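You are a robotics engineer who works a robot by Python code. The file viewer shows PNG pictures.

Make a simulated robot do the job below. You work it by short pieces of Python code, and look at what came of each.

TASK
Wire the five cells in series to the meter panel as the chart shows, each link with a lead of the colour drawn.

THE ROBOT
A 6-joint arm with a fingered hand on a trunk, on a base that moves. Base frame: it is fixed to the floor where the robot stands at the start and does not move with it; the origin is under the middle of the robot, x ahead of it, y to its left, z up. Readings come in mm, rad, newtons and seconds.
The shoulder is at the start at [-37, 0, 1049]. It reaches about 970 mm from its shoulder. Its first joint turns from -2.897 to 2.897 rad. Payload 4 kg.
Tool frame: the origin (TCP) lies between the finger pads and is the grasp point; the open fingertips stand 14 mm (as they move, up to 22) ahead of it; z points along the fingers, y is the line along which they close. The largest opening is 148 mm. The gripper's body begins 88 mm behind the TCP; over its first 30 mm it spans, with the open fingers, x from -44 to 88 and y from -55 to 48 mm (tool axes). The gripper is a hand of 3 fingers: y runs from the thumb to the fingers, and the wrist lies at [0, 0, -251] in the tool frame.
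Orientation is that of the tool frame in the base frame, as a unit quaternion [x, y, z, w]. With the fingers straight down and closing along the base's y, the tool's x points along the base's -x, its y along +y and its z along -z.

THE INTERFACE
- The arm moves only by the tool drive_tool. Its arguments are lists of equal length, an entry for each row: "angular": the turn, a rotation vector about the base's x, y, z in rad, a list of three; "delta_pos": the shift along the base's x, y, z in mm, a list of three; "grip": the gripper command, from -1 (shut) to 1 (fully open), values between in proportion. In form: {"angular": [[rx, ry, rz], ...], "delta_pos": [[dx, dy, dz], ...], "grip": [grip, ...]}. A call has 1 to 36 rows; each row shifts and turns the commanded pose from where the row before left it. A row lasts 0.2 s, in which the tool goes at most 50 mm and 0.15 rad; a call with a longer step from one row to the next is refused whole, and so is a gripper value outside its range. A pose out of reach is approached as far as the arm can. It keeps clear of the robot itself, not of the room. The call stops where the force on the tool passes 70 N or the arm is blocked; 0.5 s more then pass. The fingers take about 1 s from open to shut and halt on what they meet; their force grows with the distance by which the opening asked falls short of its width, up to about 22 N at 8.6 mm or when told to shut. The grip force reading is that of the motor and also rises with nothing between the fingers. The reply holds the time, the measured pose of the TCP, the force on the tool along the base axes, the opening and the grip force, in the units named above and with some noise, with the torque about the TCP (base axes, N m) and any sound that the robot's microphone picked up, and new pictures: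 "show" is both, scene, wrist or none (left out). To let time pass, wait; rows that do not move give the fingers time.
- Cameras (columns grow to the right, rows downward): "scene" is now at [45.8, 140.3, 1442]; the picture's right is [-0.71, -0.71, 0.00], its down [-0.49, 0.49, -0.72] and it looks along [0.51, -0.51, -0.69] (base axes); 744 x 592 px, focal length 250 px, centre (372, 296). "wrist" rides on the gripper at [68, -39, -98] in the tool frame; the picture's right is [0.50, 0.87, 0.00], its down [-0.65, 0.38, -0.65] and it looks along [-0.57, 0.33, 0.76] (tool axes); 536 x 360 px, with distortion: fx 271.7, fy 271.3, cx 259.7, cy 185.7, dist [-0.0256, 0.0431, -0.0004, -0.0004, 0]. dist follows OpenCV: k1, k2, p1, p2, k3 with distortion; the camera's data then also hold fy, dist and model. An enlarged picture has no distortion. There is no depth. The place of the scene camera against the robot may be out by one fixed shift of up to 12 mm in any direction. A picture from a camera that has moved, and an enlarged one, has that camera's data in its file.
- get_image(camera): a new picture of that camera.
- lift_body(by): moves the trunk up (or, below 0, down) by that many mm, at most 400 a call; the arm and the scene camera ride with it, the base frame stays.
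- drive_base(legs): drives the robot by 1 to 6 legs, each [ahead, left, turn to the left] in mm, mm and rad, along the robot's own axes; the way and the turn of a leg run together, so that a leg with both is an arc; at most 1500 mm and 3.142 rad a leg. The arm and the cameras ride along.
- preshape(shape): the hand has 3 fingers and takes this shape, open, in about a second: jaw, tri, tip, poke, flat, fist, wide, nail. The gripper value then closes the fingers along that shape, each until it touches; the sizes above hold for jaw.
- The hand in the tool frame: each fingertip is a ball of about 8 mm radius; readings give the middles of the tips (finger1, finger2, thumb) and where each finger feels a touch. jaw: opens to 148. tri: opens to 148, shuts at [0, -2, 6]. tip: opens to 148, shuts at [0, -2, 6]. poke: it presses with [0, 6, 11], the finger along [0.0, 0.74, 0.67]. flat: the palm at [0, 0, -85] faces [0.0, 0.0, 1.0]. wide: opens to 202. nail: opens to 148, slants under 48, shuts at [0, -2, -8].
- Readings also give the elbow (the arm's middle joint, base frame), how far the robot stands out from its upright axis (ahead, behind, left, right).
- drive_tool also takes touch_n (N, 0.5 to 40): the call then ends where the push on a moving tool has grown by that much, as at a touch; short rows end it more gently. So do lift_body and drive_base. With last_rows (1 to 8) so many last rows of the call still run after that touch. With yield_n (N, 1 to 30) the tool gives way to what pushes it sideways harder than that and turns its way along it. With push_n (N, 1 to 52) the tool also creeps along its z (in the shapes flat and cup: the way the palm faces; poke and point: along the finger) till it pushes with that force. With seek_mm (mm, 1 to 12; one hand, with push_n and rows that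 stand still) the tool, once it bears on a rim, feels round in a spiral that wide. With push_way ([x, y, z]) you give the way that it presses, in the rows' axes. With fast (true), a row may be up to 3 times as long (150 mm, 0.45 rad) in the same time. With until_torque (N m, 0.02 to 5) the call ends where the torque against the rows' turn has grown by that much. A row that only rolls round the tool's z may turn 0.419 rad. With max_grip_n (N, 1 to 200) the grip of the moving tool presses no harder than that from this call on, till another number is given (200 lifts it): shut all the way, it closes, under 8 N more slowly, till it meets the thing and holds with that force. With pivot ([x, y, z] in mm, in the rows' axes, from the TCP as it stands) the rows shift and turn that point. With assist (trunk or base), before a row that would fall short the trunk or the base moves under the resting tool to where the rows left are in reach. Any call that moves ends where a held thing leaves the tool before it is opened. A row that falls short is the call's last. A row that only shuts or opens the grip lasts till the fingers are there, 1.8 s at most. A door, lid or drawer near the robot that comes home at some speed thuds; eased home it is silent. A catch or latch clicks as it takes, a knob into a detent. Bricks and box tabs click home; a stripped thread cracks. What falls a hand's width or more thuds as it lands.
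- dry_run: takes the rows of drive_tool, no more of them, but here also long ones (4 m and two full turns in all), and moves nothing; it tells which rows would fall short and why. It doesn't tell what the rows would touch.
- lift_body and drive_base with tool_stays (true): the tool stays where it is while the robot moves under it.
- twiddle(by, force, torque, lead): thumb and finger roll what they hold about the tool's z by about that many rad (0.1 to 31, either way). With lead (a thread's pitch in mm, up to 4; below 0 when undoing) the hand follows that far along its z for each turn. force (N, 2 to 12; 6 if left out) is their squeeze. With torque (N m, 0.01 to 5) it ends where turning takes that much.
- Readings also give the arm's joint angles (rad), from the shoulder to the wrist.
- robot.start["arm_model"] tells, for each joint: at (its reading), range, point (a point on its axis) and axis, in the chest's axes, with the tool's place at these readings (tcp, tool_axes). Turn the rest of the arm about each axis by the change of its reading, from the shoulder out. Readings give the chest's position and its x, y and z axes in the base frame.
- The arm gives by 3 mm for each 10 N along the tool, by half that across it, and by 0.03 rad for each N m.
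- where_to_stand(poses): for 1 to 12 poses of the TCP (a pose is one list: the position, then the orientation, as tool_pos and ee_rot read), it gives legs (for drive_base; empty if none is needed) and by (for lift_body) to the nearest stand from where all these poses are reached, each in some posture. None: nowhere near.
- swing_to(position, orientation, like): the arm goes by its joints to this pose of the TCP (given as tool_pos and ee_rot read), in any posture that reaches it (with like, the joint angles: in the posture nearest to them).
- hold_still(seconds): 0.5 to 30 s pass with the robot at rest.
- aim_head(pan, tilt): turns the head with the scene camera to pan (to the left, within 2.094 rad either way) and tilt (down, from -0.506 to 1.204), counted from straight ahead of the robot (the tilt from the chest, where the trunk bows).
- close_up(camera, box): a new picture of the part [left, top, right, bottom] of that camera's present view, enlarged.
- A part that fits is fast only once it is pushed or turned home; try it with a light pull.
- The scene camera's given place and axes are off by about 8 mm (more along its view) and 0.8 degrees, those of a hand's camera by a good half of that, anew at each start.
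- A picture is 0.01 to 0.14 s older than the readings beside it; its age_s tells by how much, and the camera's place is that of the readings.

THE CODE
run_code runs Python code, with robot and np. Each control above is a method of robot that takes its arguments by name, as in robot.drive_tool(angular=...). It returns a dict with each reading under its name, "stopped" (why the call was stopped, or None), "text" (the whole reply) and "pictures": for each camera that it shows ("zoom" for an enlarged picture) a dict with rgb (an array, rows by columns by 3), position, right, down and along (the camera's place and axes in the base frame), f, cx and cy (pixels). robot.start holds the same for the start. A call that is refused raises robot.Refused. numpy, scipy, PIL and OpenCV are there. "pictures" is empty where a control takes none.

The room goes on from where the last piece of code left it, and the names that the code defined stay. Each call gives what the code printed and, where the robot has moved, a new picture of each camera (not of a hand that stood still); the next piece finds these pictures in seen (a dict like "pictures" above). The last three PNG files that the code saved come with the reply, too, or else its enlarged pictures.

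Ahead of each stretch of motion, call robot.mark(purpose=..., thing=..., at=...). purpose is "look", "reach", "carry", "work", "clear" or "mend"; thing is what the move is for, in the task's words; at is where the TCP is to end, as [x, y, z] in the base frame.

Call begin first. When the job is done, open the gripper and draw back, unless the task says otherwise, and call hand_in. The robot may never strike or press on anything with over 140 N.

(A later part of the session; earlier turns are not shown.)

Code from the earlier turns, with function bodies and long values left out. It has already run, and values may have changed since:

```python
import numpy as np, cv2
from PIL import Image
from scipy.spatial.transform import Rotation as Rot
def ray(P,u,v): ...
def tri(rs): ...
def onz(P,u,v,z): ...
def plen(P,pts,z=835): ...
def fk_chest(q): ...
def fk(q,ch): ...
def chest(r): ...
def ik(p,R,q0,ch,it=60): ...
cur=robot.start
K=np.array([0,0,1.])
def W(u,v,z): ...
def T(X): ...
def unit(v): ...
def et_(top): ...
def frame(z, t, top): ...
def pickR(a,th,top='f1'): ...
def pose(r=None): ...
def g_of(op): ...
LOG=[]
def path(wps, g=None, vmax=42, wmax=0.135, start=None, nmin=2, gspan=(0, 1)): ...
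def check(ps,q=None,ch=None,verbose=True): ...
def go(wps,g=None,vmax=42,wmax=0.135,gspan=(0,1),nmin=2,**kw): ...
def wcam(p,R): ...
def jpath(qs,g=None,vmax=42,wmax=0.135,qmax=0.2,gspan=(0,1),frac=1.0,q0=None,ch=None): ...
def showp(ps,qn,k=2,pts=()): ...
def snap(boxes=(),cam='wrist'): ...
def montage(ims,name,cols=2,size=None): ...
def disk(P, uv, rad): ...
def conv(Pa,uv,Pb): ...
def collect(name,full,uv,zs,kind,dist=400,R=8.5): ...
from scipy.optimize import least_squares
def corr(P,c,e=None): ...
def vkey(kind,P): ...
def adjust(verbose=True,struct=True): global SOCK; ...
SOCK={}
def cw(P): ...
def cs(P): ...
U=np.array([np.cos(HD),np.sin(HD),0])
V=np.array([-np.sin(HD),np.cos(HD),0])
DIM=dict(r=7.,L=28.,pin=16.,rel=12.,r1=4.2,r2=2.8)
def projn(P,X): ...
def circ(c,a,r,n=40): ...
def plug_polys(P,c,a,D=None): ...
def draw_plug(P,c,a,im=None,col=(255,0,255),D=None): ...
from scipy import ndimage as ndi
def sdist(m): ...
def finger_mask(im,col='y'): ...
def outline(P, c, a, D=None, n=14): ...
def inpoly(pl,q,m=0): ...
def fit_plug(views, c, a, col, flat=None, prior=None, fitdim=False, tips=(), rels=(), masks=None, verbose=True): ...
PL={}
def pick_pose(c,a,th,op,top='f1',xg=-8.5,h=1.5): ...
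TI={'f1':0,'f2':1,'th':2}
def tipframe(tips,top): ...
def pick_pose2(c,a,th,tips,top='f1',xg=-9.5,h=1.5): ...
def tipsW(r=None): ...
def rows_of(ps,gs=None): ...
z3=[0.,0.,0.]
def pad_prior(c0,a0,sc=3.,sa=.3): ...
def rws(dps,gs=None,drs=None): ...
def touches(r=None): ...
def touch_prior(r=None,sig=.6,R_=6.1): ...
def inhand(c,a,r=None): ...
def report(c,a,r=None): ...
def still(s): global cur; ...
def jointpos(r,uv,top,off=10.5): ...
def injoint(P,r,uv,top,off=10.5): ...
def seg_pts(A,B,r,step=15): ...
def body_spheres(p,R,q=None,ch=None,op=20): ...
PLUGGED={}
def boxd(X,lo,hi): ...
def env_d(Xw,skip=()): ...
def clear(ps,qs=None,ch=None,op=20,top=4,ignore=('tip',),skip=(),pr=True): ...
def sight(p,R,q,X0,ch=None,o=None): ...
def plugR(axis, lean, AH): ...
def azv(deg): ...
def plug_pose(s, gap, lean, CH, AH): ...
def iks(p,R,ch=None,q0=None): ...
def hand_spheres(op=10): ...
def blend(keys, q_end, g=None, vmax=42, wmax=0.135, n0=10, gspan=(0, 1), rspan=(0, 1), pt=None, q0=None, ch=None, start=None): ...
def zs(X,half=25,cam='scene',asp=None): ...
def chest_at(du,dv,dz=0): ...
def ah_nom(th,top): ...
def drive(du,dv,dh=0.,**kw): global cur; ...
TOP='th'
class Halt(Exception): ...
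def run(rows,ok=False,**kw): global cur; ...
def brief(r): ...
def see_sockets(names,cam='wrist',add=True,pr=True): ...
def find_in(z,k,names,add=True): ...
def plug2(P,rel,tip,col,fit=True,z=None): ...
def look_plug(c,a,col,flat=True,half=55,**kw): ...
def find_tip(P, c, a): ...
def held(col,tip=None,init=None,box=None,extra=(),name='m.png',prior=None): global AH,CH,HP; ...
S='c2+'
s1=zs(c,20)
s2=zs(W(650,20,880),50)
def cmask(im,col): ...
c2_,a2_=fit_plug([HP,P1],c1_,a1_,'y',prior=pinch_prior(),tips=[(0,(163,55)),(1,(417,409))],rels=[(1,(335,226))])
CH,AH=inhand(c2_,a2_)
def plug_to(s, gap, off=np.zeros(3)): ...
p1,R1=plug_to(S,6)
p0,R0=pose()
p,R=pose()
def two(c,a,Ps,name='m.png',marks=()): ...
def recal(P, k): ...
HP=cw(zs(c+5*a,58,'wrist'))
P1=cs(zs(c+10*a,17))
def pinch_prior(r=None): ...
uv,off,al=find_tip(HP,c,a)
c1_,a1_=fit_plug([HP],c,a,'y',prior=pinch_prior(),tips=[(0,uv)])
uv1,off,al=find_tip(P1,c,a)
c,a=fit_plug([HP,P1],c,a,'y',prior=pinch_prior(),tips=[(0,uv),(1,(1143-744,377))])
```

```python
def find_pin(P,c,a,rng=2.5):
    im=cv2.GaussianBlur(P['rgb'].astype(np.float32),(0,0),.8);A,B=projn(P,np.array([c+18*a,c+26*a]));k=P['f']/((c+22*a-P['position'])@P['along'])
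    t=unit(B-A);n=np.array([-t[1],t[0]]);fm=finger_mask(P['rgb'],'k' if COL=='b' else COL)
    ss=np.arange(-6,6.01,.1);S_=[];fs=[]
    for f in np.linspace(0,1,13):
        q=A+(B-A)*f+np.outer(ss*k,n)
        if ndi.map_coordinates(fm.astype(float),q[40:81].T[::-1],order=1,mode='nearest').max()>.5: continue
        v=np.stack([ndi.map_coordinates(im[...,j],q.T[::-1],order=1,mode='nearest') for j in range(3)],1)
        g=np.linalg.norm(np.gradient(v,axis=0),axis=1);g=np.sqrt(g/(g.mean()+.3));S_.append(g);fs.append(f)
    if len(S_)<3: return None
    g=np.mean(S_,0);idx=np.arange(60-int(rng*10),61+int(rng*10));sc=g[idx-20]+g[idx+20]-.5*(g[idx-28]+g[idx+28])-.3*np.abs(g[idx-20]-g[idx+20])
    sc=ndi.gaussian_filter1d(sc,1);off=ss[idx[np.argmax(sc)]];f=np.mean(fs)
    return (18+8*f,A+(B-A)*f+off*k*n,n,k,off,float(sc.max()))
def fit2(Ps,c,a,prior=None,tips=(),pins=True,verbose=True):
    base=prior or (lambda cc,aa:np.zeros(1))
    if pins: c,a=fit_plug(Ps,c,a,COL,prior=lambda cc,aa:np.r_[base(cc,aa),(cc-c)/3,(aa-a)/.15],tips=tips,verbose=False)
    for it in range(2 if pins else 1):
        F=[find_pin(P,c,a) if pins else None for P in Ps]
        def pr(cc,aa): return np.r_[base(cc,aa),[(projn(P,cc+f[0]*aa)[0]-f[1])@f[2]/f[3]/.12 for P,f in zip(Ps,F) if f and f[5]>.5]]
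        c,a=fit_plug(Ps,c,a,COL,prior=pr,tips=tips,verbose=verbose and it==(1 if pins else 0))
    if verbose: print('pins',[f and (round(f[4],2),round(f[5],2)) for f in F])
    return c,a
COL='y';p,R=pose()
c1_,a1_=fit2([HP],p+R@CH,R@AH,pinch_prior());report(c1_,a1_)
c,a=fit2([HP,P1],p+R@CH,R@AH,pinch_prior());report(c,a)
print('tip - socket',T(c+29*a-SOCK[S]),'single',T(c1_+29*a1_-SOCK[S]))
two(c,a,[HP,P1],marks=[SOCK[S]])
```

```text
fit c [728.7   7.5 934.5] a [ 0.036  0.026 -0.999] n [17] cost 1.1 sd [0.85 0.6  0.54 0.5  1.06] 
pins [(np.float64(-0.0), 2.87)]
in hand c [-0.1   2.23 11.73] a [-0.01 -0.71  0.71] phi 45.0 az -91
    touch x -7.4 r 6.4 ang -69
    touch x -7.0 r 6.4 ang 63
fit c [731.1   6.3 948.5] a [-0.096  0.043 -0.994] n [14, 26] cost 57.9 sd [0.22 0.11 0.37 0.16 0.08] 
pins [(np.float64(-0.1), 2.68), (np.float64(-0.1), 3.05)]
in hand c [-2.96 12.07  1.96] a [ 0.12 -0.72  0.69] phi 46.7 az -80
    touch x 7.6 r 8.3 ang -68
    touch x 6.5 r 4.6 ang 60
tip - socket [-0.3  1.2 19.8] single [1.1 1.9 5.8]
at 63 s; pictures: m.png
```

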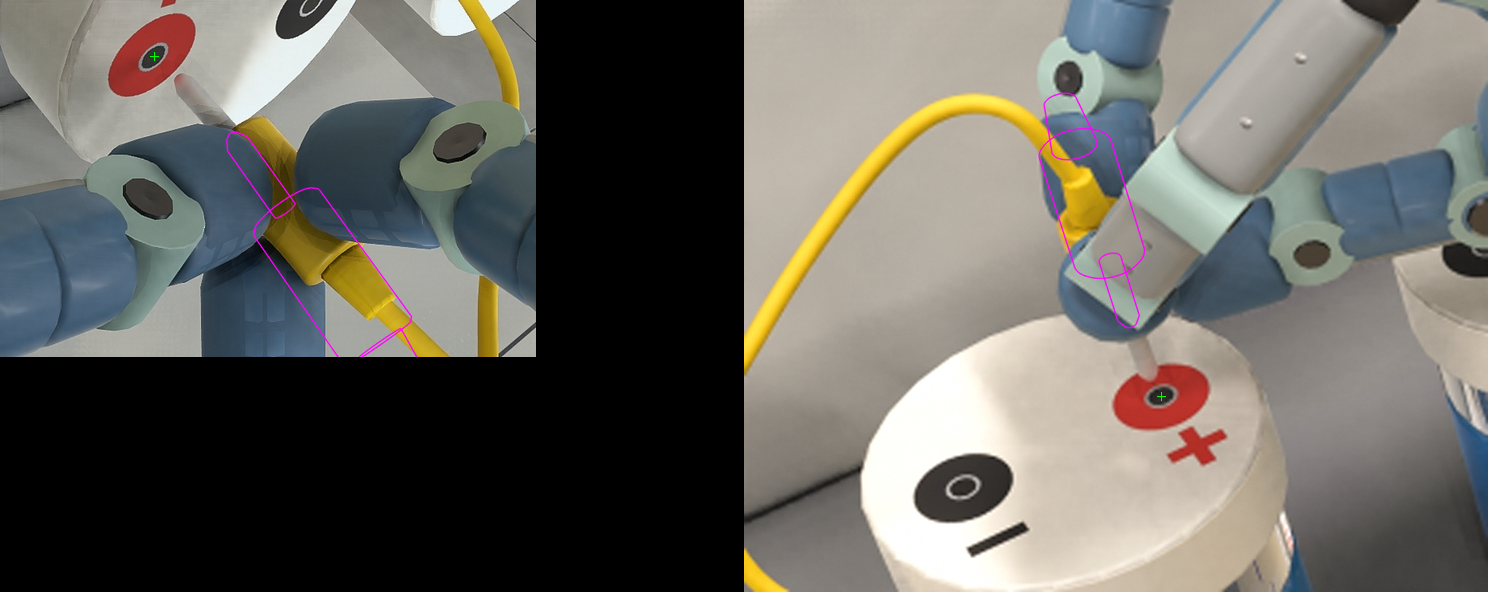

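```python
def outline2(P,c,a):
    D=DIM;h=D['L']/2;o=P['position'];w=(o-c)-((o-c)@a)*a;dw=np.linalg.norm(w);w/=dw;s=np.cross(a,w);ax=(o-c)@a
    X=[];Tn=[];kind=[];C=[]
    for x in np.linspace(-h+1,h-1,20):
        al=np.arccos(D['r']/dw)
        for sg in(1,-1): X.append(c+x*a+D['r']*(np.cos(al)*w+sg*np.sin(al)*s));Tn.append(a);kind.append(0);C.append(c+x*a)
    for x in np.linspace(1.5,D['rel']-.8,6):
        r=D['r1']+(D['r2']-D['r1'])*x/D['rel'];al=np.arccos(r/dw)
        for sg in(1,-1): X.append(c-(h+x)*a+r*(np.cos(al)*w+sg*np.sin(al)*s));Tn.append(a);kind.append(1);C.append(c-(h+x)*a)
    for sg in(1,-1):
        f=-1 if ax*sg>h else 1
        for t in np.linspace(-1.45,1.45,20): X.append(c+sg*(h-.2)*a+(D['r']-.3)*(f*np.cos(t)*w+np.sin(t)*s));Tn.append(-f*np.sin(t)*w+np.cos(t)*s);kind.append(0);C.append(c+sg*(h-6)*a)
    return np.array(X),np.array(Tn),np.array(kind),np.array(C)
def fit_plug(views,c,a,col,flat=None,prior=None,tips=(),rels=(),verbose=True,pins=False,rngs=(4,3,2,1.3,.9,.7),s0=(6,.35)):
    Ms=[ndi.gaussian_filter(ndi.binary_fill_holes(cmask(P['rgb'],col)).astype(float),1.0) for P in views]
    Gs=[np.gradient(ndi.gaussian_filter(m,1.2)) for m in Ms]
    c=np.array(c,float);a=unit(a);c0,a0=c.copy(),a.copy();global COL,EDGE;COL=col
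    for it,rg in enumerate(rngs):
        b1=unit(np.cross(a,[.1,.2,1]));b2=np.cross(a,b1);use=[];F=[]
        for P,m,G in zip(views,Ms,Gs):
            X,Tn,kind,C=outline2(P,c,a);q=projn(P,X);t=projn(P,X+.2*Tn)-q;n=np.c_[-t[:,1],t[:,0]];n/=np.linalg.norm(n,axis=1)[:,None]+1e-12
            n*=np.sign(np.sum(n*(q-projn(P,C)),1))[:,None];k=P['f']/((c-P['position'])@P['along']);pl=plug_polys(P,c,a);hh,ww=m.shape
            ok=(q[:,0]>3)&(q[:,1]>3)&(q[:,0]<ww-4)&(q[:,1]<hh-4)&np.where(kind==1,~inpoly(pl[0],q,k*.5),~inpoly(pl[1],q,k*.5)&~inpoly(pl[2],q,k*.3))
            ss=np.linspace(-rg,rg,41);Q=q[:,None]+n[:,None]*(ss*k)[None,:,None];v=ndi.map_coordinates(m,[Q[...,1],Q[...,0]],order=1,mode='nearest')-.5
            E=np.zeros_like(q)
            for i in np.where(ok)[0]:
                j=np.where((v[i,:-1]>0)&(v[i,1:]<=0))[0]
                if not len(j): ok[i]=False;continue
                j=j[np.argmin(np.abs(ss[j]))];e=Q[i,j]+(Q[i,j+1]-Q[i,j])*v[i,j]/(v[i,j]-v[i,j+1])
                g=-np.array([ndi.map_coordinates(G[1],[[e[1]],[e[0]]],order=1)[0],ndi.map_coordinates(G[0],[[e[1]],[e[0]]],order=1)[0]])
                if g@n[i]<np.cos(np.radians(18 if it>2 else 30))*np.linalg.norm(g): ok[i]=False
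                E[i]=e
            use.append((ok,k,E,n));F.append(find_pin(P,c,a,min(2.5,rg+.5)) if pins and it>=2 else None)
        def unpack(x): return c+x[:3],unit(a+(x[3]*b1+x[4]*b2)/15)
        sc=max(.12,rg/6)
        def res(x):
            cc,aa=unpack(x);out=[]
            for P,(ok,k,E,n),f in zip(views,use,F):
                if ok.any():
                    e=np.sum((projn(P,outline2(P,cc,aa)[0][ok])-E[ok])*n[ok],1)/k;out.append(np.sign(e)*np.sqrt(np.log1p((e/sc)**2))*sc/.25)
                if f and f[5]>1: e=(projn(P,cc+f[0]*aa)[0]-f[1])@f[2]/f[3];out.append([np.sign(e)*np.sqrt(np.log1p((e/.5)**2))*.5/.1])
            for i,uv in tips: out.append((projn(views[i],cc+aa*28.7)[0]-uv)/use[i][1]/.25)
            for i,uv in rels: out.append((projn(views[i],cc-aa*23)[0]-uv)/use[i][1]/.4)
            if flat is not None: out.append([(cc[2]-flat)/.15,aa[2]/.02])
            if prior: out.append(prior(cc,aa))
            out+=[(cc-c0)/s0[0],(aa-a0)/s0[1]]
            return np.concatenate(out)
        s=least_squares(res,np.zeros(5),method='lm');c,a=unpack(s.x)
    cov=np.linalg.pinv(s.jac.T@s.jac);Jt=np.c_[np.eye(3),29/15*b1,29/15*b2];sd_=np.sqrt(np.linalg.eigvalsh(Jt@cov@Jt.T).max())
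    EDGE={id(P):u[2][u[0]] for P,u in zip(views,use)}
    if verbose:
        with np.printoptions(precision=3): print('fit c',T(c).round(1),'a',T(a),'n',[int(u[0].sum()) for u in use],'cost %.1f tipsd %.2f'%(s.cost,sd_),'pins',[f and (round(float(f[4]),1),round(f[5],1)) for f in F] if pins else '')
    return c,a
def two(c,a,Ps,name='m.png',marks=(),crop=True):
    ims=[]
    for P in Ps:
        im=draw_plug(P,c,a)
        for e in EDGE.get(id(P),[]): cv2.circle(im,(int(round(e[0])),int(round(e[1]))),1,(0,255,255),-1)
        for X in marks: cv2.drawMarker(im,tuple(int(round(x)) for x in projn(P,X)[0]),(0,255,0),0,8)
        if im.shape[0]>400 and crop:
            q=projn(P,c+5*a)[0];x=int(np.clip(q[0]-200,0,im.shape[1]-400));y=int(np.clip(q[1]-178,0,im.shape[0]-357));im=im[y:y+357,x:x+400];print('crop at',x,y)
        ims.append(im)
    Image.fromarray(np.hstack([i[:357] for i in ims])).save(name)
p,R=pose()
c1_,a1_=fit_plug([HP],p+R@CH,R@AH,'y',prior=pinch_prior(),pins=True);report(c1_,a1_)
c,a=fit_plug([HP,P1],p+R@CH,R@AH,'y',prior=pinch_prior(),pins=True);report(c,a)
print('tip - socket',T(c+29*a-SOCK[S]),'single',T(c1_+29*a1_-SOCK[S]))
two(c,a,[HP,P1],marks=[SOCK[S]])
```

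```text
fit c [728.8   7.7 934.5] a [ 0.014  0.005 -1.   ] n [38] cost 3.0 tipsd 1.58 pins [(-0.0, 3.0)]
in hand c [-0.13  2.3  11.91] a [ 0.01 -0.73  0.69] phi 46.5 az -90
    touch x -7.3 r 6.6 ang -66
    touch x -7.1 r 6.5 ang 60
fit c [728.6   7.5 934.6] a [-0.004 -0.011 -1.   ] n [38, 17] cost 4.4 tipsd 0.18 pins [(0.1, 2.9), (0.1, 3.1)]
in hand c [-0.01  2.25 11.71] a [ 0.02 -0.74  0.67] phi 47.7 az -89
    touch x -7.1 r 6.6 ang -65
    touch x -7.0 r 6.5 ang 61
tip - socket [-0.1  0.8  5.8] single [0.6 1.4 5.7]
crop at 173 109
at 63 s; pictures: m.png
```

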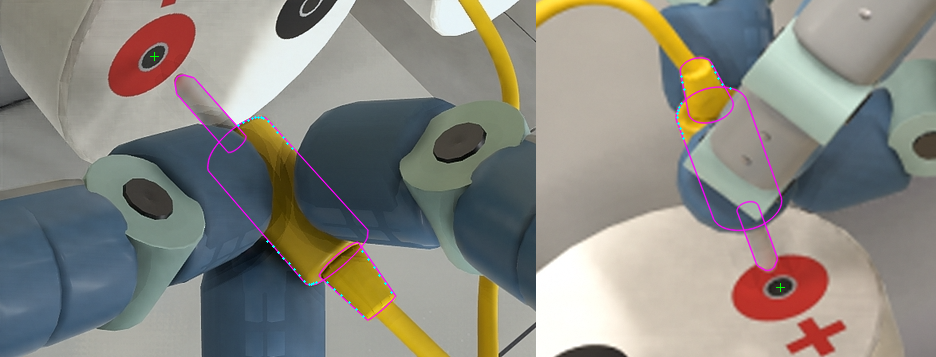

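```python
CH,AH=inhand(c,a)
def tip_now(): p,R=pose();return p+R@(CH+29*AH)
e=SOCK[S]-tip_now();e[2]=0
robot.mark(purpose='work',thing='push the yellow plug into cell 2 plus',at=[float(x) for x in plug_to(S,-16)[0]])
r=run(rws([e-1.5*K,-2*K]+[-2*K]*9),touch_n=4,ok=True,show='both');touches();print('tip',T(tip_now()-SOCK[S]),r['text'][-300:])
p,R=pose();c,a=p+R@CH,R@AH
HP=cw(zs(c+5*a,58,'wrist'));P1=cs(zs(c+10*a,17))
c,a=fit_plug([HP,P1],c,a,'y',prior=pinch_prior());report(c,a);print('tip - socket',T(c+29*a-SOCK[S]));two(c,a,[HP,P1],marks=[SOCK[S]])
```

```text
t 65.0 | uvz [726.  -2. 932.] F [-0.8 -0.5 -0.2] w 17.7 gf 6.8 q [0.39, 0.74, 0.0, 1.21, 0.99, 1.19, -2.0] STOP: stopped in row 7: the held thing left the tool; the commanded pose is now the measured one
    stops so far 1
   tipsW [array([716.2,   7.6, 933.2]), array([739.4,  -0.3, 933.4]), array([724.5,  -6.5, 922.8])] touchW [array([723.5,   6.8, 933.1]), array([734.1,   2.8, 932.5]), None]
tip [ 0.4  1.  -3.1] s out: [677.0, 309.0, 359.0, 297.0]
chest position: [20.5, -30.2, 1054.1]
chest axes: [[0.9839, -0.0016, -0.1789], [0.0016, 1.0, 0.0], [0.1789, -0.0003, 0.9839]]
head pan, tilt: [-0.785, 0.764]
stops so far: 1
stopped in row 7: the held thing left the tool; the commanded pose is now the measured one
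fit c [728.9   5.7 925. ] a [ 0.031  0.025 -0.999] n [36, 17] cost 4.7 tipsd 0.76 pins 
in hand c [-0.31  0.5  10.78] a [-0.01 -0.71  0.7 ] phi 45.3 az -90
    touch x -8.2 r 5.3 ang -87
    touch x -7.4 r 6.1 ang 81
tip - socket [ 1.2  0.1 -3.7]
crop at 184 108
at 65 s; pictures: scene, wrist, m.png
```

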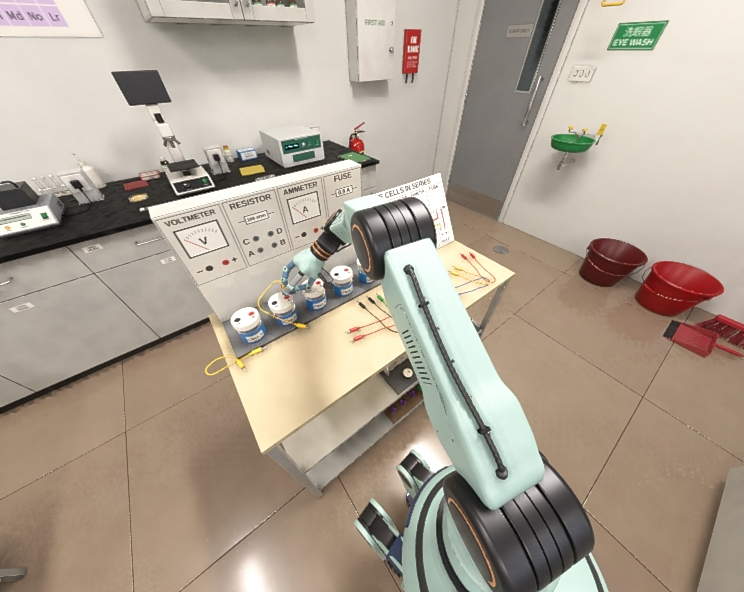

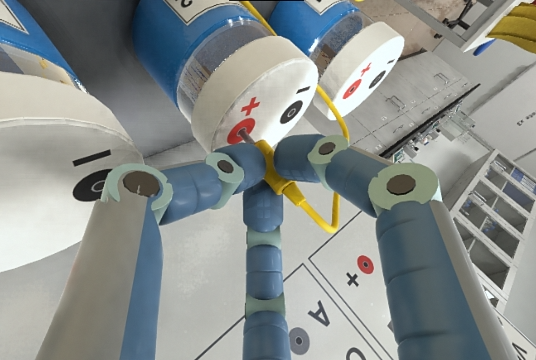

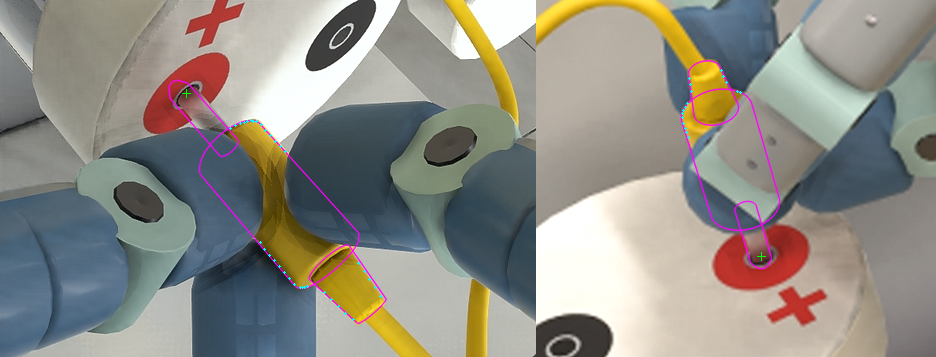

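```python
CH,AH=inhand(c,a)
r=run(rws([-2*K]*8),touch_n=5,ok=True,show='both');touches();print('tip',T(tip_now()-SOCK[S]))
p,R=pose();c,a=p+R@CH,R@AH
HP=cw(zs(c+5*a,58,'wrist'));P1=cs(zs(c+10*a,17))
c,a=fit_plug([HP,P1],c,a,'y',prior=pinch_prior());report(c,a);print('tip - socket',T(c+29*a-SOCK[S]));two(c,a,[HP,P1],marks=[SOCK[S]])
```

```text
t 69.7 | uvz [725.1  -3.7 918. ] F [-0.5 -2.   3. ] w 17.8 gf 6.5 q [0.38, 0.76, 0.0, 1.22, 1.0, 1.18, -2.02] STOP: stopped in row 8: the force on the tool changed by as much as was asked; the commanded pos
    stops so far 1
   tipsW [array([715.7,   4.7, 918.7]), array([736.6,  -2.7, 919.1]), array([723.6,  -8.2, 908.8])] touchW [array([722.3,   6.7, 917.5]), array([733.3,   2.9, 919.5]), None]
tip [  0.3  -1.6 -17.7]
fit c [730.7  14.2 908.9] a [ 0.195  0.58  -0.791] n [12, 0] cost 3.7 tipsd 3.48 pins 
in hand c [ 0.17  6.05 19.97] a [ 0.   -0.16  0.99] phi 9.5 az -89
    touch x -12.9 r 6.1 ang -67
    touch x -14.5 r 6.2 ang 78
tip - socket [  7.8  24.7 -13.9]
crop at 110 135
at 70 s; pictures: scene, wrist, m.png
```

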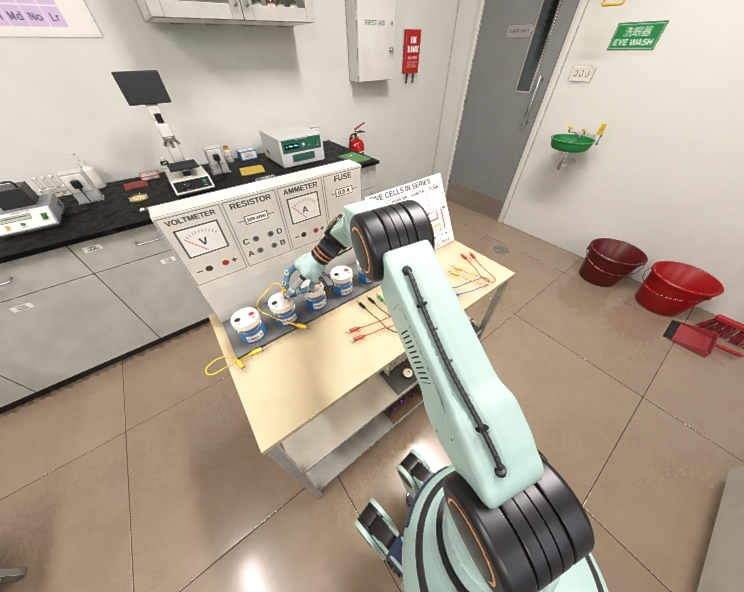

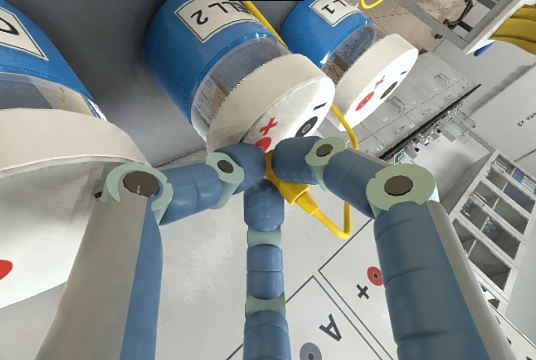

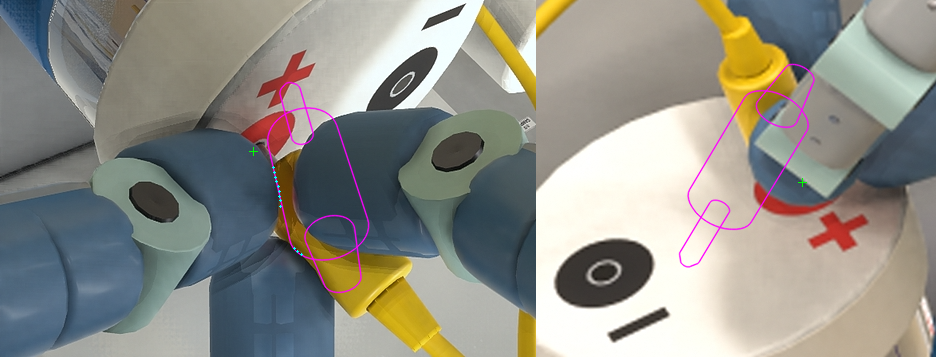

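```python
def sock_axis(s): return -K if s[0]=='c' else unit(U+0.0035*V)
def depth_of(s,Ps,col,d0=None,free=False):
    ax=sock_axis(s);best=[]
    for dd in np.arange(0,17.1,.25) if d0 is None else [d0]:
        cc=SOCK[s]+ax*(dd-29);sc=0
        for P in Ps:
            m=P.setdefault('mask'+col,cmask(P['rgb'],col));X,Tn,kind,C=outline2(P,cc,ax);q=projn(P,X);n=q-projn(P,C);n/=np.linalg.norm(n,axis=1)[:,None];k=P['f']/((cc-P['position'])@P['along'])
            f=lambda z:ndi.map_coordinates(m.astype(float),z.T[::-1],order=1)
            sc+=np.sum(f(q-n*k*.9)*(1-f(q+n*k*.9)))
        best.append((sc,dd))
    dd=max(best)[1];cc=SOCK[s]+ax*(dd-29)
    pr=lambda c_,a_:np.r_[np.cross(c_+(29-dd)*a_-SOCK[s],ax)/.3,np.cross(a_,ax)/(.08 if free else .02)]
    c,a=fit_plug(Ps,cc,ax,col,prior=pr,rngs=(2,1.3,.9,.7));dep=(c+29*a-SOCK[s])@ax;print('depth %.1f (scan %.1f) tilt %.1f'%(dep,dd,np.degrees(np.arccos(a@ax))));return c,a,dep
c,a,dep=depth_of(S,[HP,P1],'y',free=True);report(c,a);two(c,a,[HP,P1],marks=[SOCK[S]])
```

```text
fit c [728.9   7.4 918.6] a [-0.022 -0.053 -0.998] n [39, 34] cost 9.5 tipsd 0.37 pins 
depth 10.1 (scan 10.8) tilt 3.3
in hand c [-0.28  8.39  8.12] a [ 0.02 -0.77  0.64] phi 50.5 az -88
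    touch x 1.3 r 6.6 ang -66
    touch x -0.7 r 6.3 ang 64
crop at 154 88
at 70 s; pictures: m.png
```

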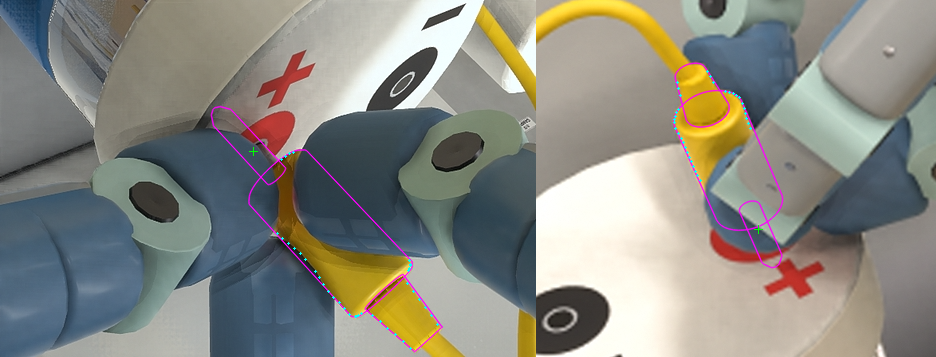

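```python
p,R=pose();anti=-unit(R@et_(TOP)-((R@et_(TOP))@K)*K);print(T(anti))
tw=tipsW();mid=(tw[0]+tw[1])/2;lat=(SOCK[S]-mid);lat[2]=0;print(T(lat))
mv=lat+.5*anti+9.5*K
r=run(rws([z3,mv*.3+1*K,mv*.4,mv*.3-1*K,z3],[g_of(24)]*5),ok=True);touches()
```

```text
[ 0.3  1.  -0. ]
[2.4 5.4 0. ]
t 73.8 | uvz [727.5   4.2 929.2] F [-1.8 -0.6  5. ] w 24.3 gf 0.1 q [0.37, 0.74, 0.0, 1.21, 0.99, 1.18, -1.99] 
    stops so far 1
   tipsW [array([714.8,  20.3, 931.1]), array([747.2,   9.7, 931.6]), array([724.4,  -5.3, 907.8])] touchW [None, None, array([725.2,  -4.4, 900.7])]
at 74 s; pictures: scene, wrist
```

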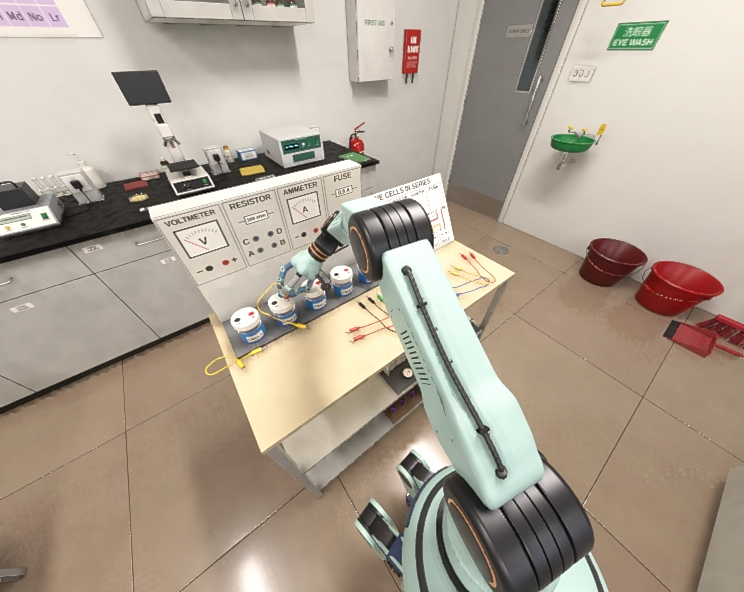

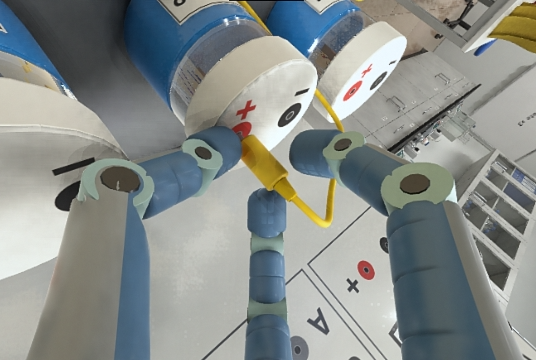

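```python
def upright(s,dep,phi=15,xg=-6.5,lean=None):
    p,R=pose();ax=sock_axis(s);z=R[:,2];l=-unit(z-(z@ax)*ax) if lean is None else unit(lean-(lean@ax)*ax)
    ph=np.radians(phi);z2=ax*np.cos(ph)-l*np.sin(ph);v=np.cross(z,z2);n=np.linalg.norm(v)
    R2=Rot.from_rotvec(v/n*np.arctan2(n,z@z2)).as_matrix()@R
    return SOCK[s]+ax*(dep-29+xg)-R2@np.array([0,0,5.]),R2
p2,R2=upright(S,10)
rows,ps=path([(p2,R2)],g_of(22));qs=check(ps);clear(ps,qs,op=24)
r=run(rows,show='both');touches()
HP=cw(zs(SOCK[S]+20*K,60,'wrist'));P1=cs(zs(SOCK[S]+20*K,17));c,a,dep=depth_of(S,[HP,P1],'y',free=True);report(c,a);two(c,a,[HP,P1])
```

```text
rows 7 err 0.0000 step 0.13 qend [ 0.19  0.72  0.    1.01  0.31  1.18 -1.44] min [ 0.19  0.7   0.    1.01  0.31  1.12 -1.99] max [ 0.37  0.74  0.    1.21  0.99  1.18 -1.44] min|q6| 1.12
clear [('cell2', (5, 'tip', 0)), ('cell3', (10, 'fin', 0)), ('panel', (60, 'fin', 7)), ('cell1', (75, 'tip', 7))]
t 75.6 | uvz [728.4   2.5 929.8] F [ 1.1  0.1 -0.6] w 22.4 gf 0.1 q [0.19, 0.72, 0.0, 1.01, 0.31, 1.18, -1.45] 
    stops so far 1
   tipsW [array([715.2,  17.7, 926.3]), array([747.2,   8. , 927. ]), array([723.6, -12.9, 919.6])] touchW []
fit c [729.4   7.2 918. ] a [-0.038 -0.023 -0.999] n [68, 37] cost 14.1 tipsd 0.29 pins 
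depth 10.7 (scan 10.8) tilt 2.5
in hand c [ 0.46  1.49 12.62] a [ 0.03 -0.3   0.95] phi 17.4 az -83
crop at 187 153
at 76 s; pictures: scene, wrist, m.png
```

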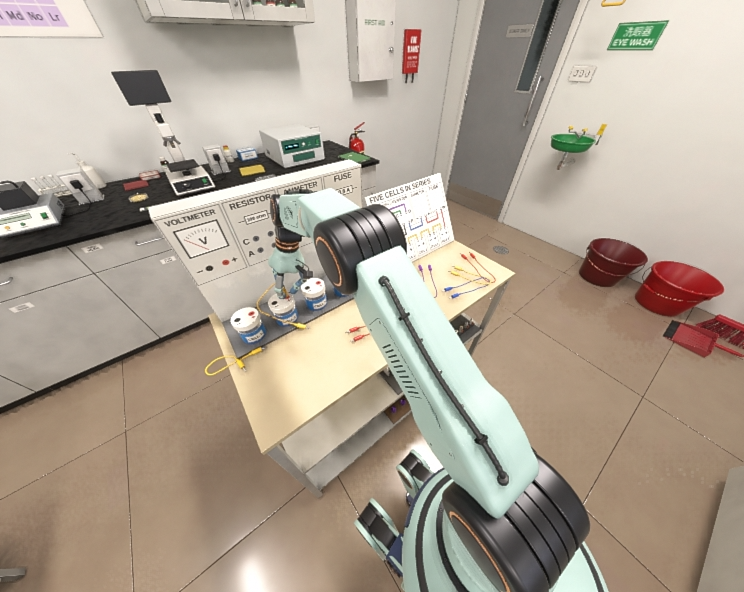

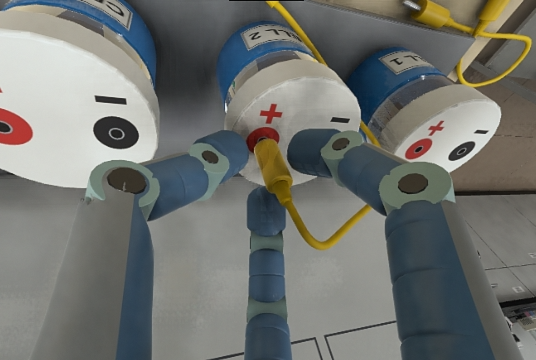

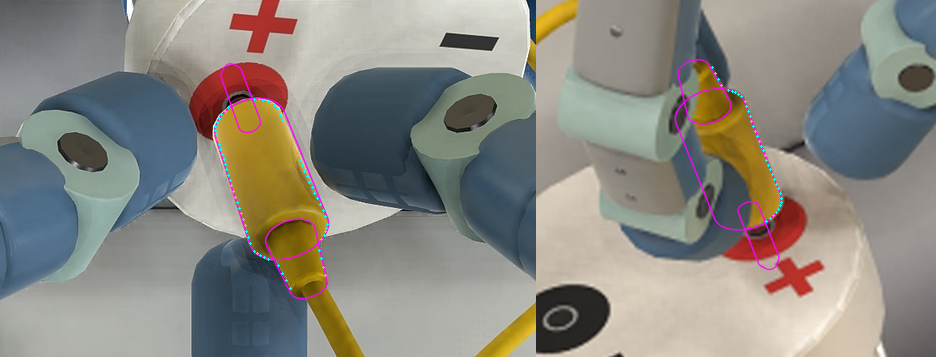

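```python
cen=tipsW().mean(0);e=(c-6.5*a)-cen;print(T(e))
r=run(rws([e*.6,e*.4,z3],[g_of(17),g_of(12),-1]),max_grip_n=20,ok=True);touches()
r=run(rws([-1.5*K]*3+[z3,z3]),ok=True);touches()
HP=cw(zs(SOCK[S]+20*K,60,'wrist'));P1=cs(zs(SOCK[S]+20*K,17));c,a,dep=depth_of(S,[HP,P1],'y',free=True);report(c,a);two(c,a,[HP,P1])
```

```text
[1.  3.1 0.2]
t 77.0 | uvz [729.1   6.9 930.6] F [-2.  -1.5 -0.7] w 15.6 gf 19.5 q [0.19, 0.72, 0.0, 1.01, 0.31, 1.18, -1.44] 
    stops so far 1
   tipsW [array([721.5,  16.8, 928. ]), array([739.8,   9.7, 927.7]), array([725.5,  -2.8, 923.6])] touchW [array([725.2,  12.8, 928.4]), array([734.8,   8.6, 929. ]), array([728.1,   1.9, 924.7])]
t 78.1 | uvz [729.3   4.8 927.8] F [-1.4 -1.4  5.4] w 15.8 gf 19.8 q [0.19, 0.73, 0.0, 1.01, 0.31, 1.18, -1.44] 
    stops so far 1
   tipsW [array([721.7,  14.7, 925.2]), array([739.9,   7.6, 924.9]), array([725.6,  -4.9, 920.8])] touchW [array([725.4,  10.9, 926. ]), array([734.9,   6.4, 926. ]), array([727.3,  -0.7, 921.4])]
fit c [729.2   6.6 917.8] a [-0.016 -0.003 -1.   ] n [38, 36] cost 11.5 tipsd 0.32 pins 
depth 11.0 (scan 10.5) tilt 0.9
in hand c [ 0.65 -1.   10.1 ] a [ 0.02 -0.27  0.96] phi 15.7 az -86
    touch x -8.2 r 5.9 ang -116
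    touch x -8.3 r 5.6 ang 109
    touch x -3.6 r 7.6 ang 6
crop at 189 153
at 78 s; pictures: scene, wrist, m.png
```

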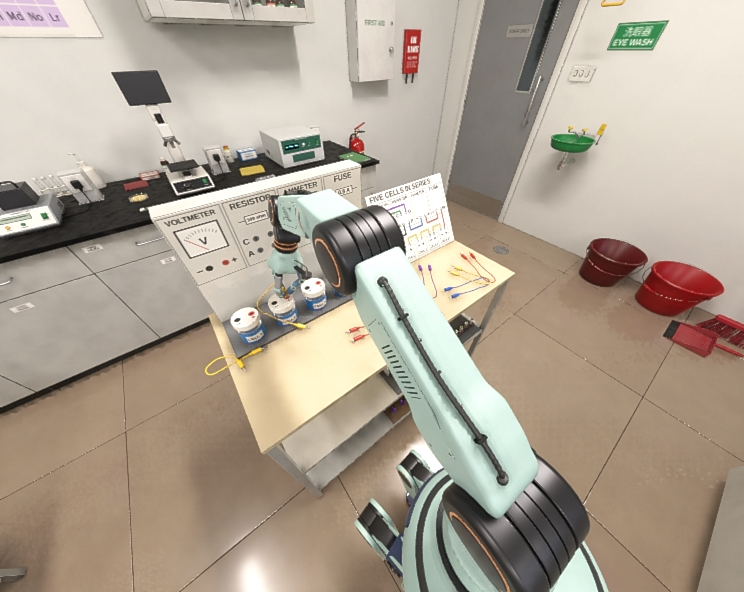

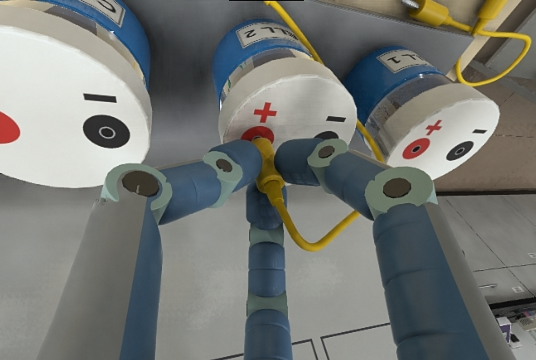

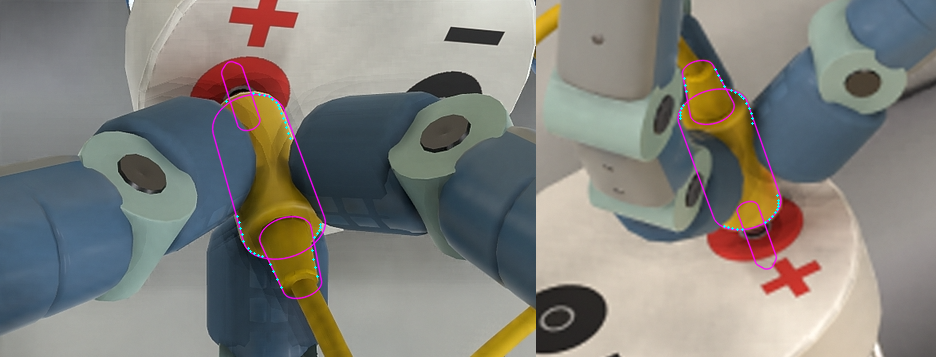

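```python
r=run(rws([-1.5*K]*6+[z3,z3]),touch_n=10,ok=True);touches()
HP=cw(zs(SOCK[S]+17*K,60,'wrist'));P1=cs(zs(SOCK[S]+17*K,17));c,a,dep=depth_of(S,[HP,P1],'y',free=True);report(c,a);two(c,a,[HP,P1])
```

```text
t 79.9 | uvz [728.7   5.5 922.4] F [-2.7 -1.6 10.2] w 15.9 gf 18.9 q [0.19, 0.74, 0.0, 1.01, 0.32, 1.16, -1.45] 
    heard snap
    stops so far 1
   tipsW [array([721.1,  15.4, 919.7]), array([739.4,   8.4, 919.5]), array([725.1,  -4.2, 915.4])] touchW [array([724.3,  11.9, 921.1]), array([734.1,   7.4, 920.1]), array([726.8,  -0.1, 915.9])]
fit c [729.7   6.2 911.9] a [-0.044 -0.007 -0.999] n [37, 33] cost 14.9 tipsd 0.39 pins 
depth 16.9 (scan 16.2) tilt 2.6
in hand c [-0.62 -1.86 10.39] a [ 0.05 -0.28  0.96] phi 16.5 az -80
    touch x -9.1 r 8.1 ang -107
    touch x -8.4 r 4.3 ang 133
    touch x -3.9 r 7.0 ang 1
crop at 189 157
at 80 s; pictures: scene, wrist, m.png
```

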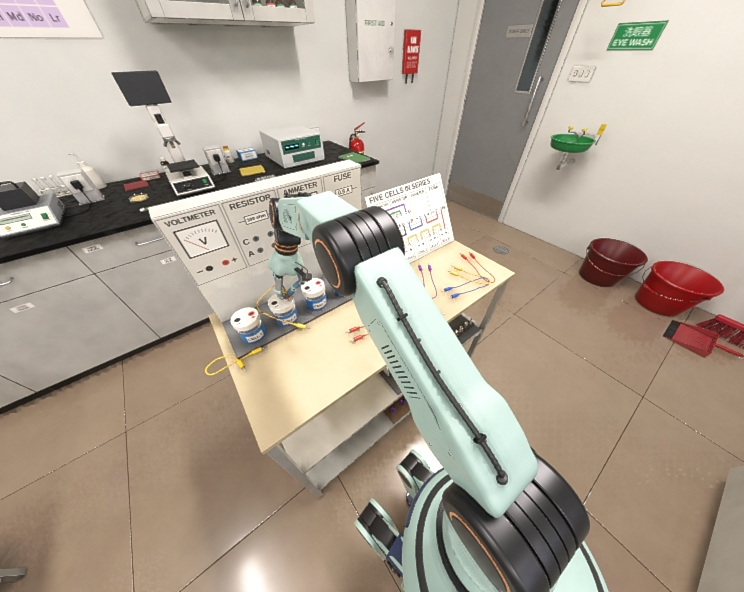

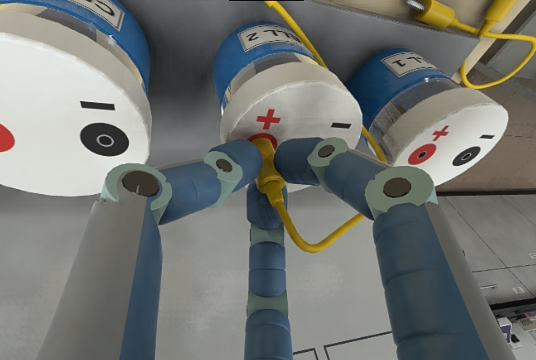

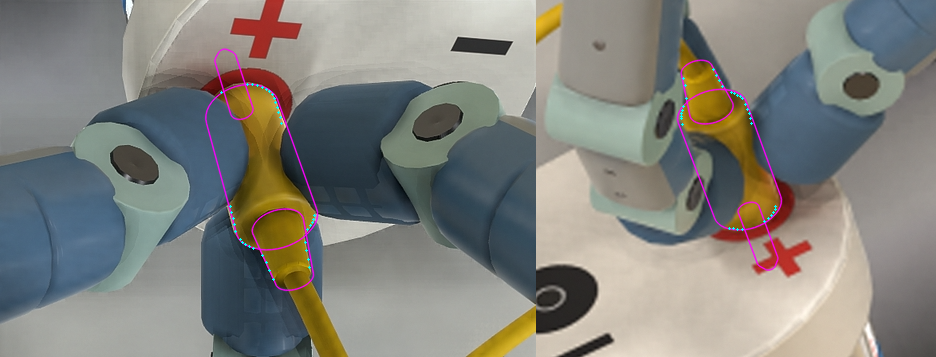

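```python
r=run(rws([2.2*K,2.2*K,1.2*K,z3,z3]),ok=True);touches()
PLUGGED[S]='y'
s2=zs(W(680,20,870),42);w2=cw(zs(W(650,0,810),70,'wrist'))
P1=cs(zs(SOCK[S]+17*K,17));c,a,dep=depth_of(S,[P1],'y')
montage([s2['rgb'],w2['rgb']],'m.png')
```

```text
t 81.0 | uvz [728.7   5.7 922.9] F [-2.3 -2.   2.7] w 15.8 gf 20.3 q [0.19, 0.74, 0.0, 1.01, 0.31, 1.17, -1.44] 
    stops so far 1
   tipsW [array([721.1,  15.6, 920.2]), array([739.3,   8.6, 920. ]), array([725. ,  -4. , 915.9])] touchW [array([723.9,  10.4, 920.2]), array([734.9,   7.9, 920.6]), array([727.4,   0.4, 915.3])]
fit c [728.5   6.7 913. ] a [ 0.013 -0.003 -1.   ] n [33] cost 3.3 tipsd 0.41 pins 
depth 15.8 (scan 15.5) tilt 0.8
at 81 s; pictures: scene, wrist, m.png
```

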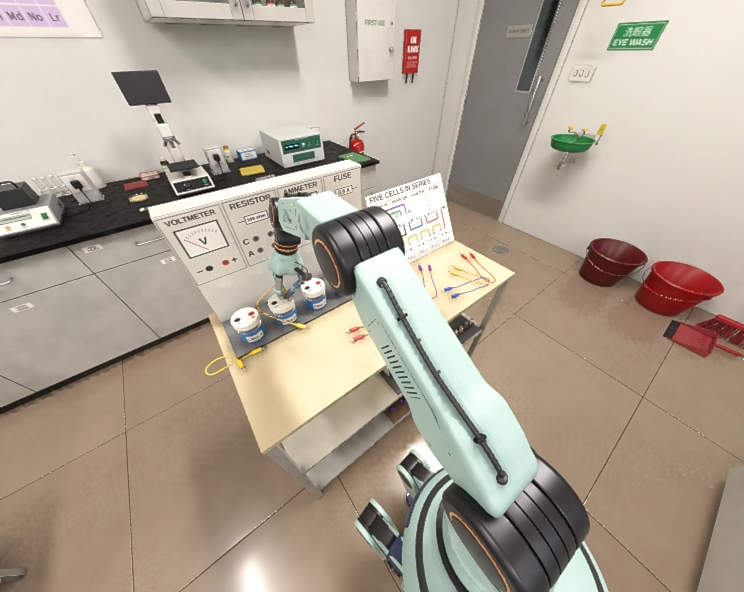

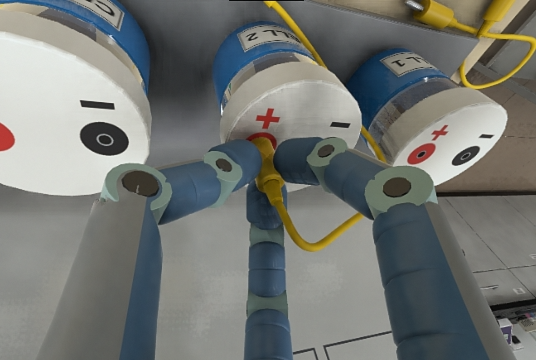

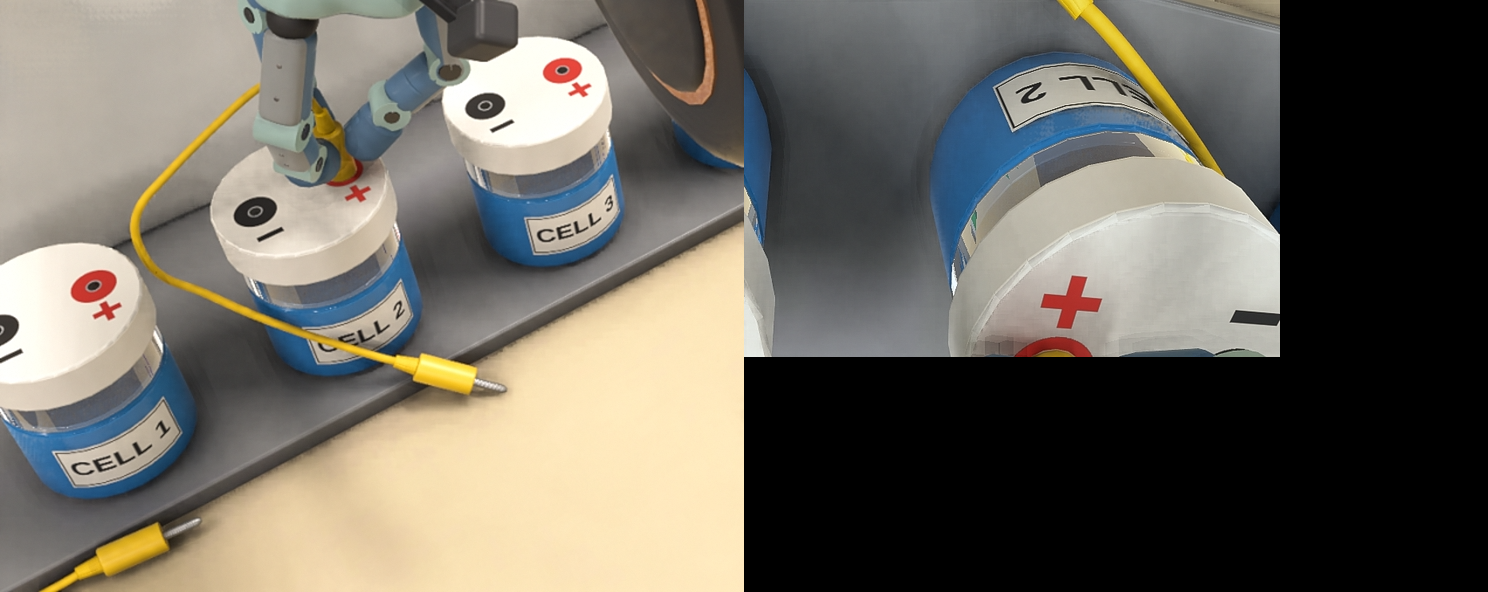

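```python
r=run(rws([2.2*K,2.0*K,z3,z3]),ok=True)
P1=cs(zs(SOCK[S]+17*K,17));c,a,dep=depth_of(S,[P1],'y')
def lean_plug(P,rel,tip,ztip=802.):
    B=onz(P,*tip,ztip);o,dd=ray(P,*rel);b=dd@(o-B);disc=b*b-((o-B)@(o-B)-51.7**2);out=[]
    for t in([-b-np.sqrt(disc),-b+np.sqrt(disc)] if disc>0 else [-b]):
        A=o+t*dd;a=unit(B-A);print('rear',T(A),'tip',T(B),'az %.0f el %.0f'%(np.degrees(np.arctan2(a@V,a@U)),np.degrees(np.arcsin(a[2]))));out.append((B-28.7*a,a))
    return out
Ps=cs(s2);sol=lean_plug(Ps,(395,362),(505,390))
Pz=cs(zs(sol[0][0],14))
c,a=fit_plug([Pz],*sol[0],'y',prior=lambda cc,aa:[((cc+27*aa)[2]-802)/.5],pins=True);two(c,a,[Pz,w2])
print(T(c+28.7*a),T(c-23*a),np.degrees(np.arcsin(a[2])))
```

```text
t 82.1 | uvz [728.8   5.4 922.8] F [-1.2 -0.8  0.5] w 15.5 gf 20.4 q [0.19, 0.73, 0.0, 1.01, 0.31, 1.17, -1.44] 
    stops so far 1
fit c [728.5   6.5 912.9] a [ 0.015  0.009 -1.   ] n [34] cost 3.9 tipsd 0.41 pins 
depth 15.9 (scan 15.8) tilt 1.0
rear [677.2  22.2 828.8] tip [654.3 -15.7 802. ] az -121 el -31
rear [689.7  19.8 814.7] tip [654.3 -15.7 802. ] az -135 el -14
fit c [668.9   4.6 814.9] a [-0.487 -0.733 -0.475] n [77] cost 7.6 tipsd 0.71 pins [(-0.1, 1.8)]
crop at 204 125
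[654.9 -16.4 801.3] [680.1  21.5 825.8] -28.346276544729594
at 82 s; pictures: scene, wrist, m.png
```

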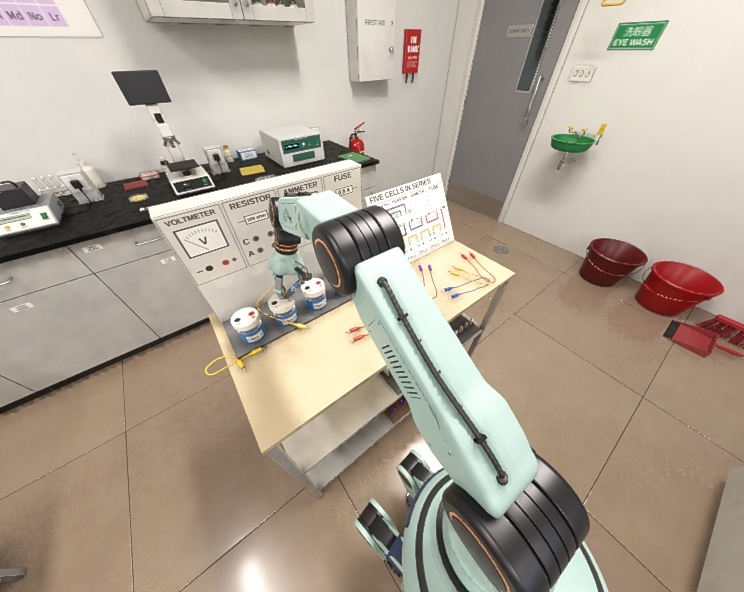

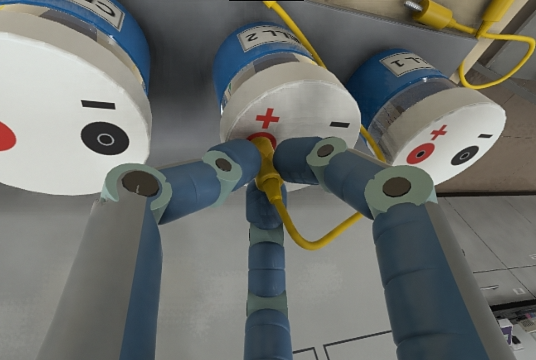

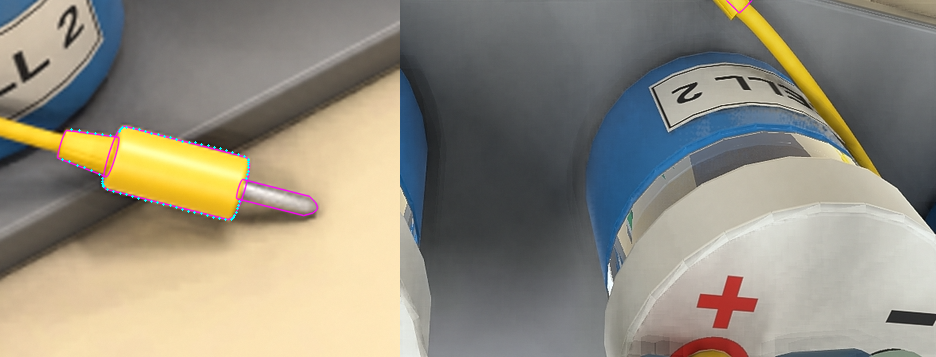

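```python
PL['y2a']=(c,a)
r22=[x for x in LOG if abs(x['time']-75.6)<.01][0];Pw=cw(r22['pictures']['wrist'])
print('op22 f1',injoint(Pw,r22,(412,184),'f1',11.5),injoint(Pw,r22,(340,144),'f1'),'th',injoint(Pw,r22,(126,181),'th',11.5),injoint(Pw,r22,(210,157),'th'))
cc=(SOCK['c2+']+SOCK['c2-'])/2
for uv,z in[((252,322),812),((421,300),815),((340,376),810),((211,212),900),((300,284),882)]: print(np.linalg.norm((onz(Ps,*uv,z)-cc)[:2]).round(1),end=' ')
im=s2['rgb'].copy()
for rr,z in[(38,900),(38,882),(35,882),(35,810)]: cv2.polylines(im,[projn(Ps,circ(np.r_[cc[:2],z],K,rr)).astype(np.int32)],True,(255,0,255),1)
cv2.polylines(im,[projn(Ps,np.array([W(678,200,810),W(678,-200,810)])).astype(np.int32)],False,(0,255,0),1)
X,rr,nn=body_spheres(*pose(),op=10)
for x,r_,n_ in zip(X,rr,nn):
    if n_ in('tip','fin','cam'): cv2.circle(im,tuple(int(v) for v in projn(Ps,x)[0]),int(r_*Ps['f']/np.linalg.norm(x-Ps['position'])),(0,255,255),1)
Image.fromarray(im).save('m.png')
```

```text
op22 f1 [ 47.7 -41. ] [34.6 -9.8] th [ 51.4 -42.7] [ 31.8 -16.6]
45.6 34.6 31.4 37.1 38.7
at 82 s; pictures: m.png
```

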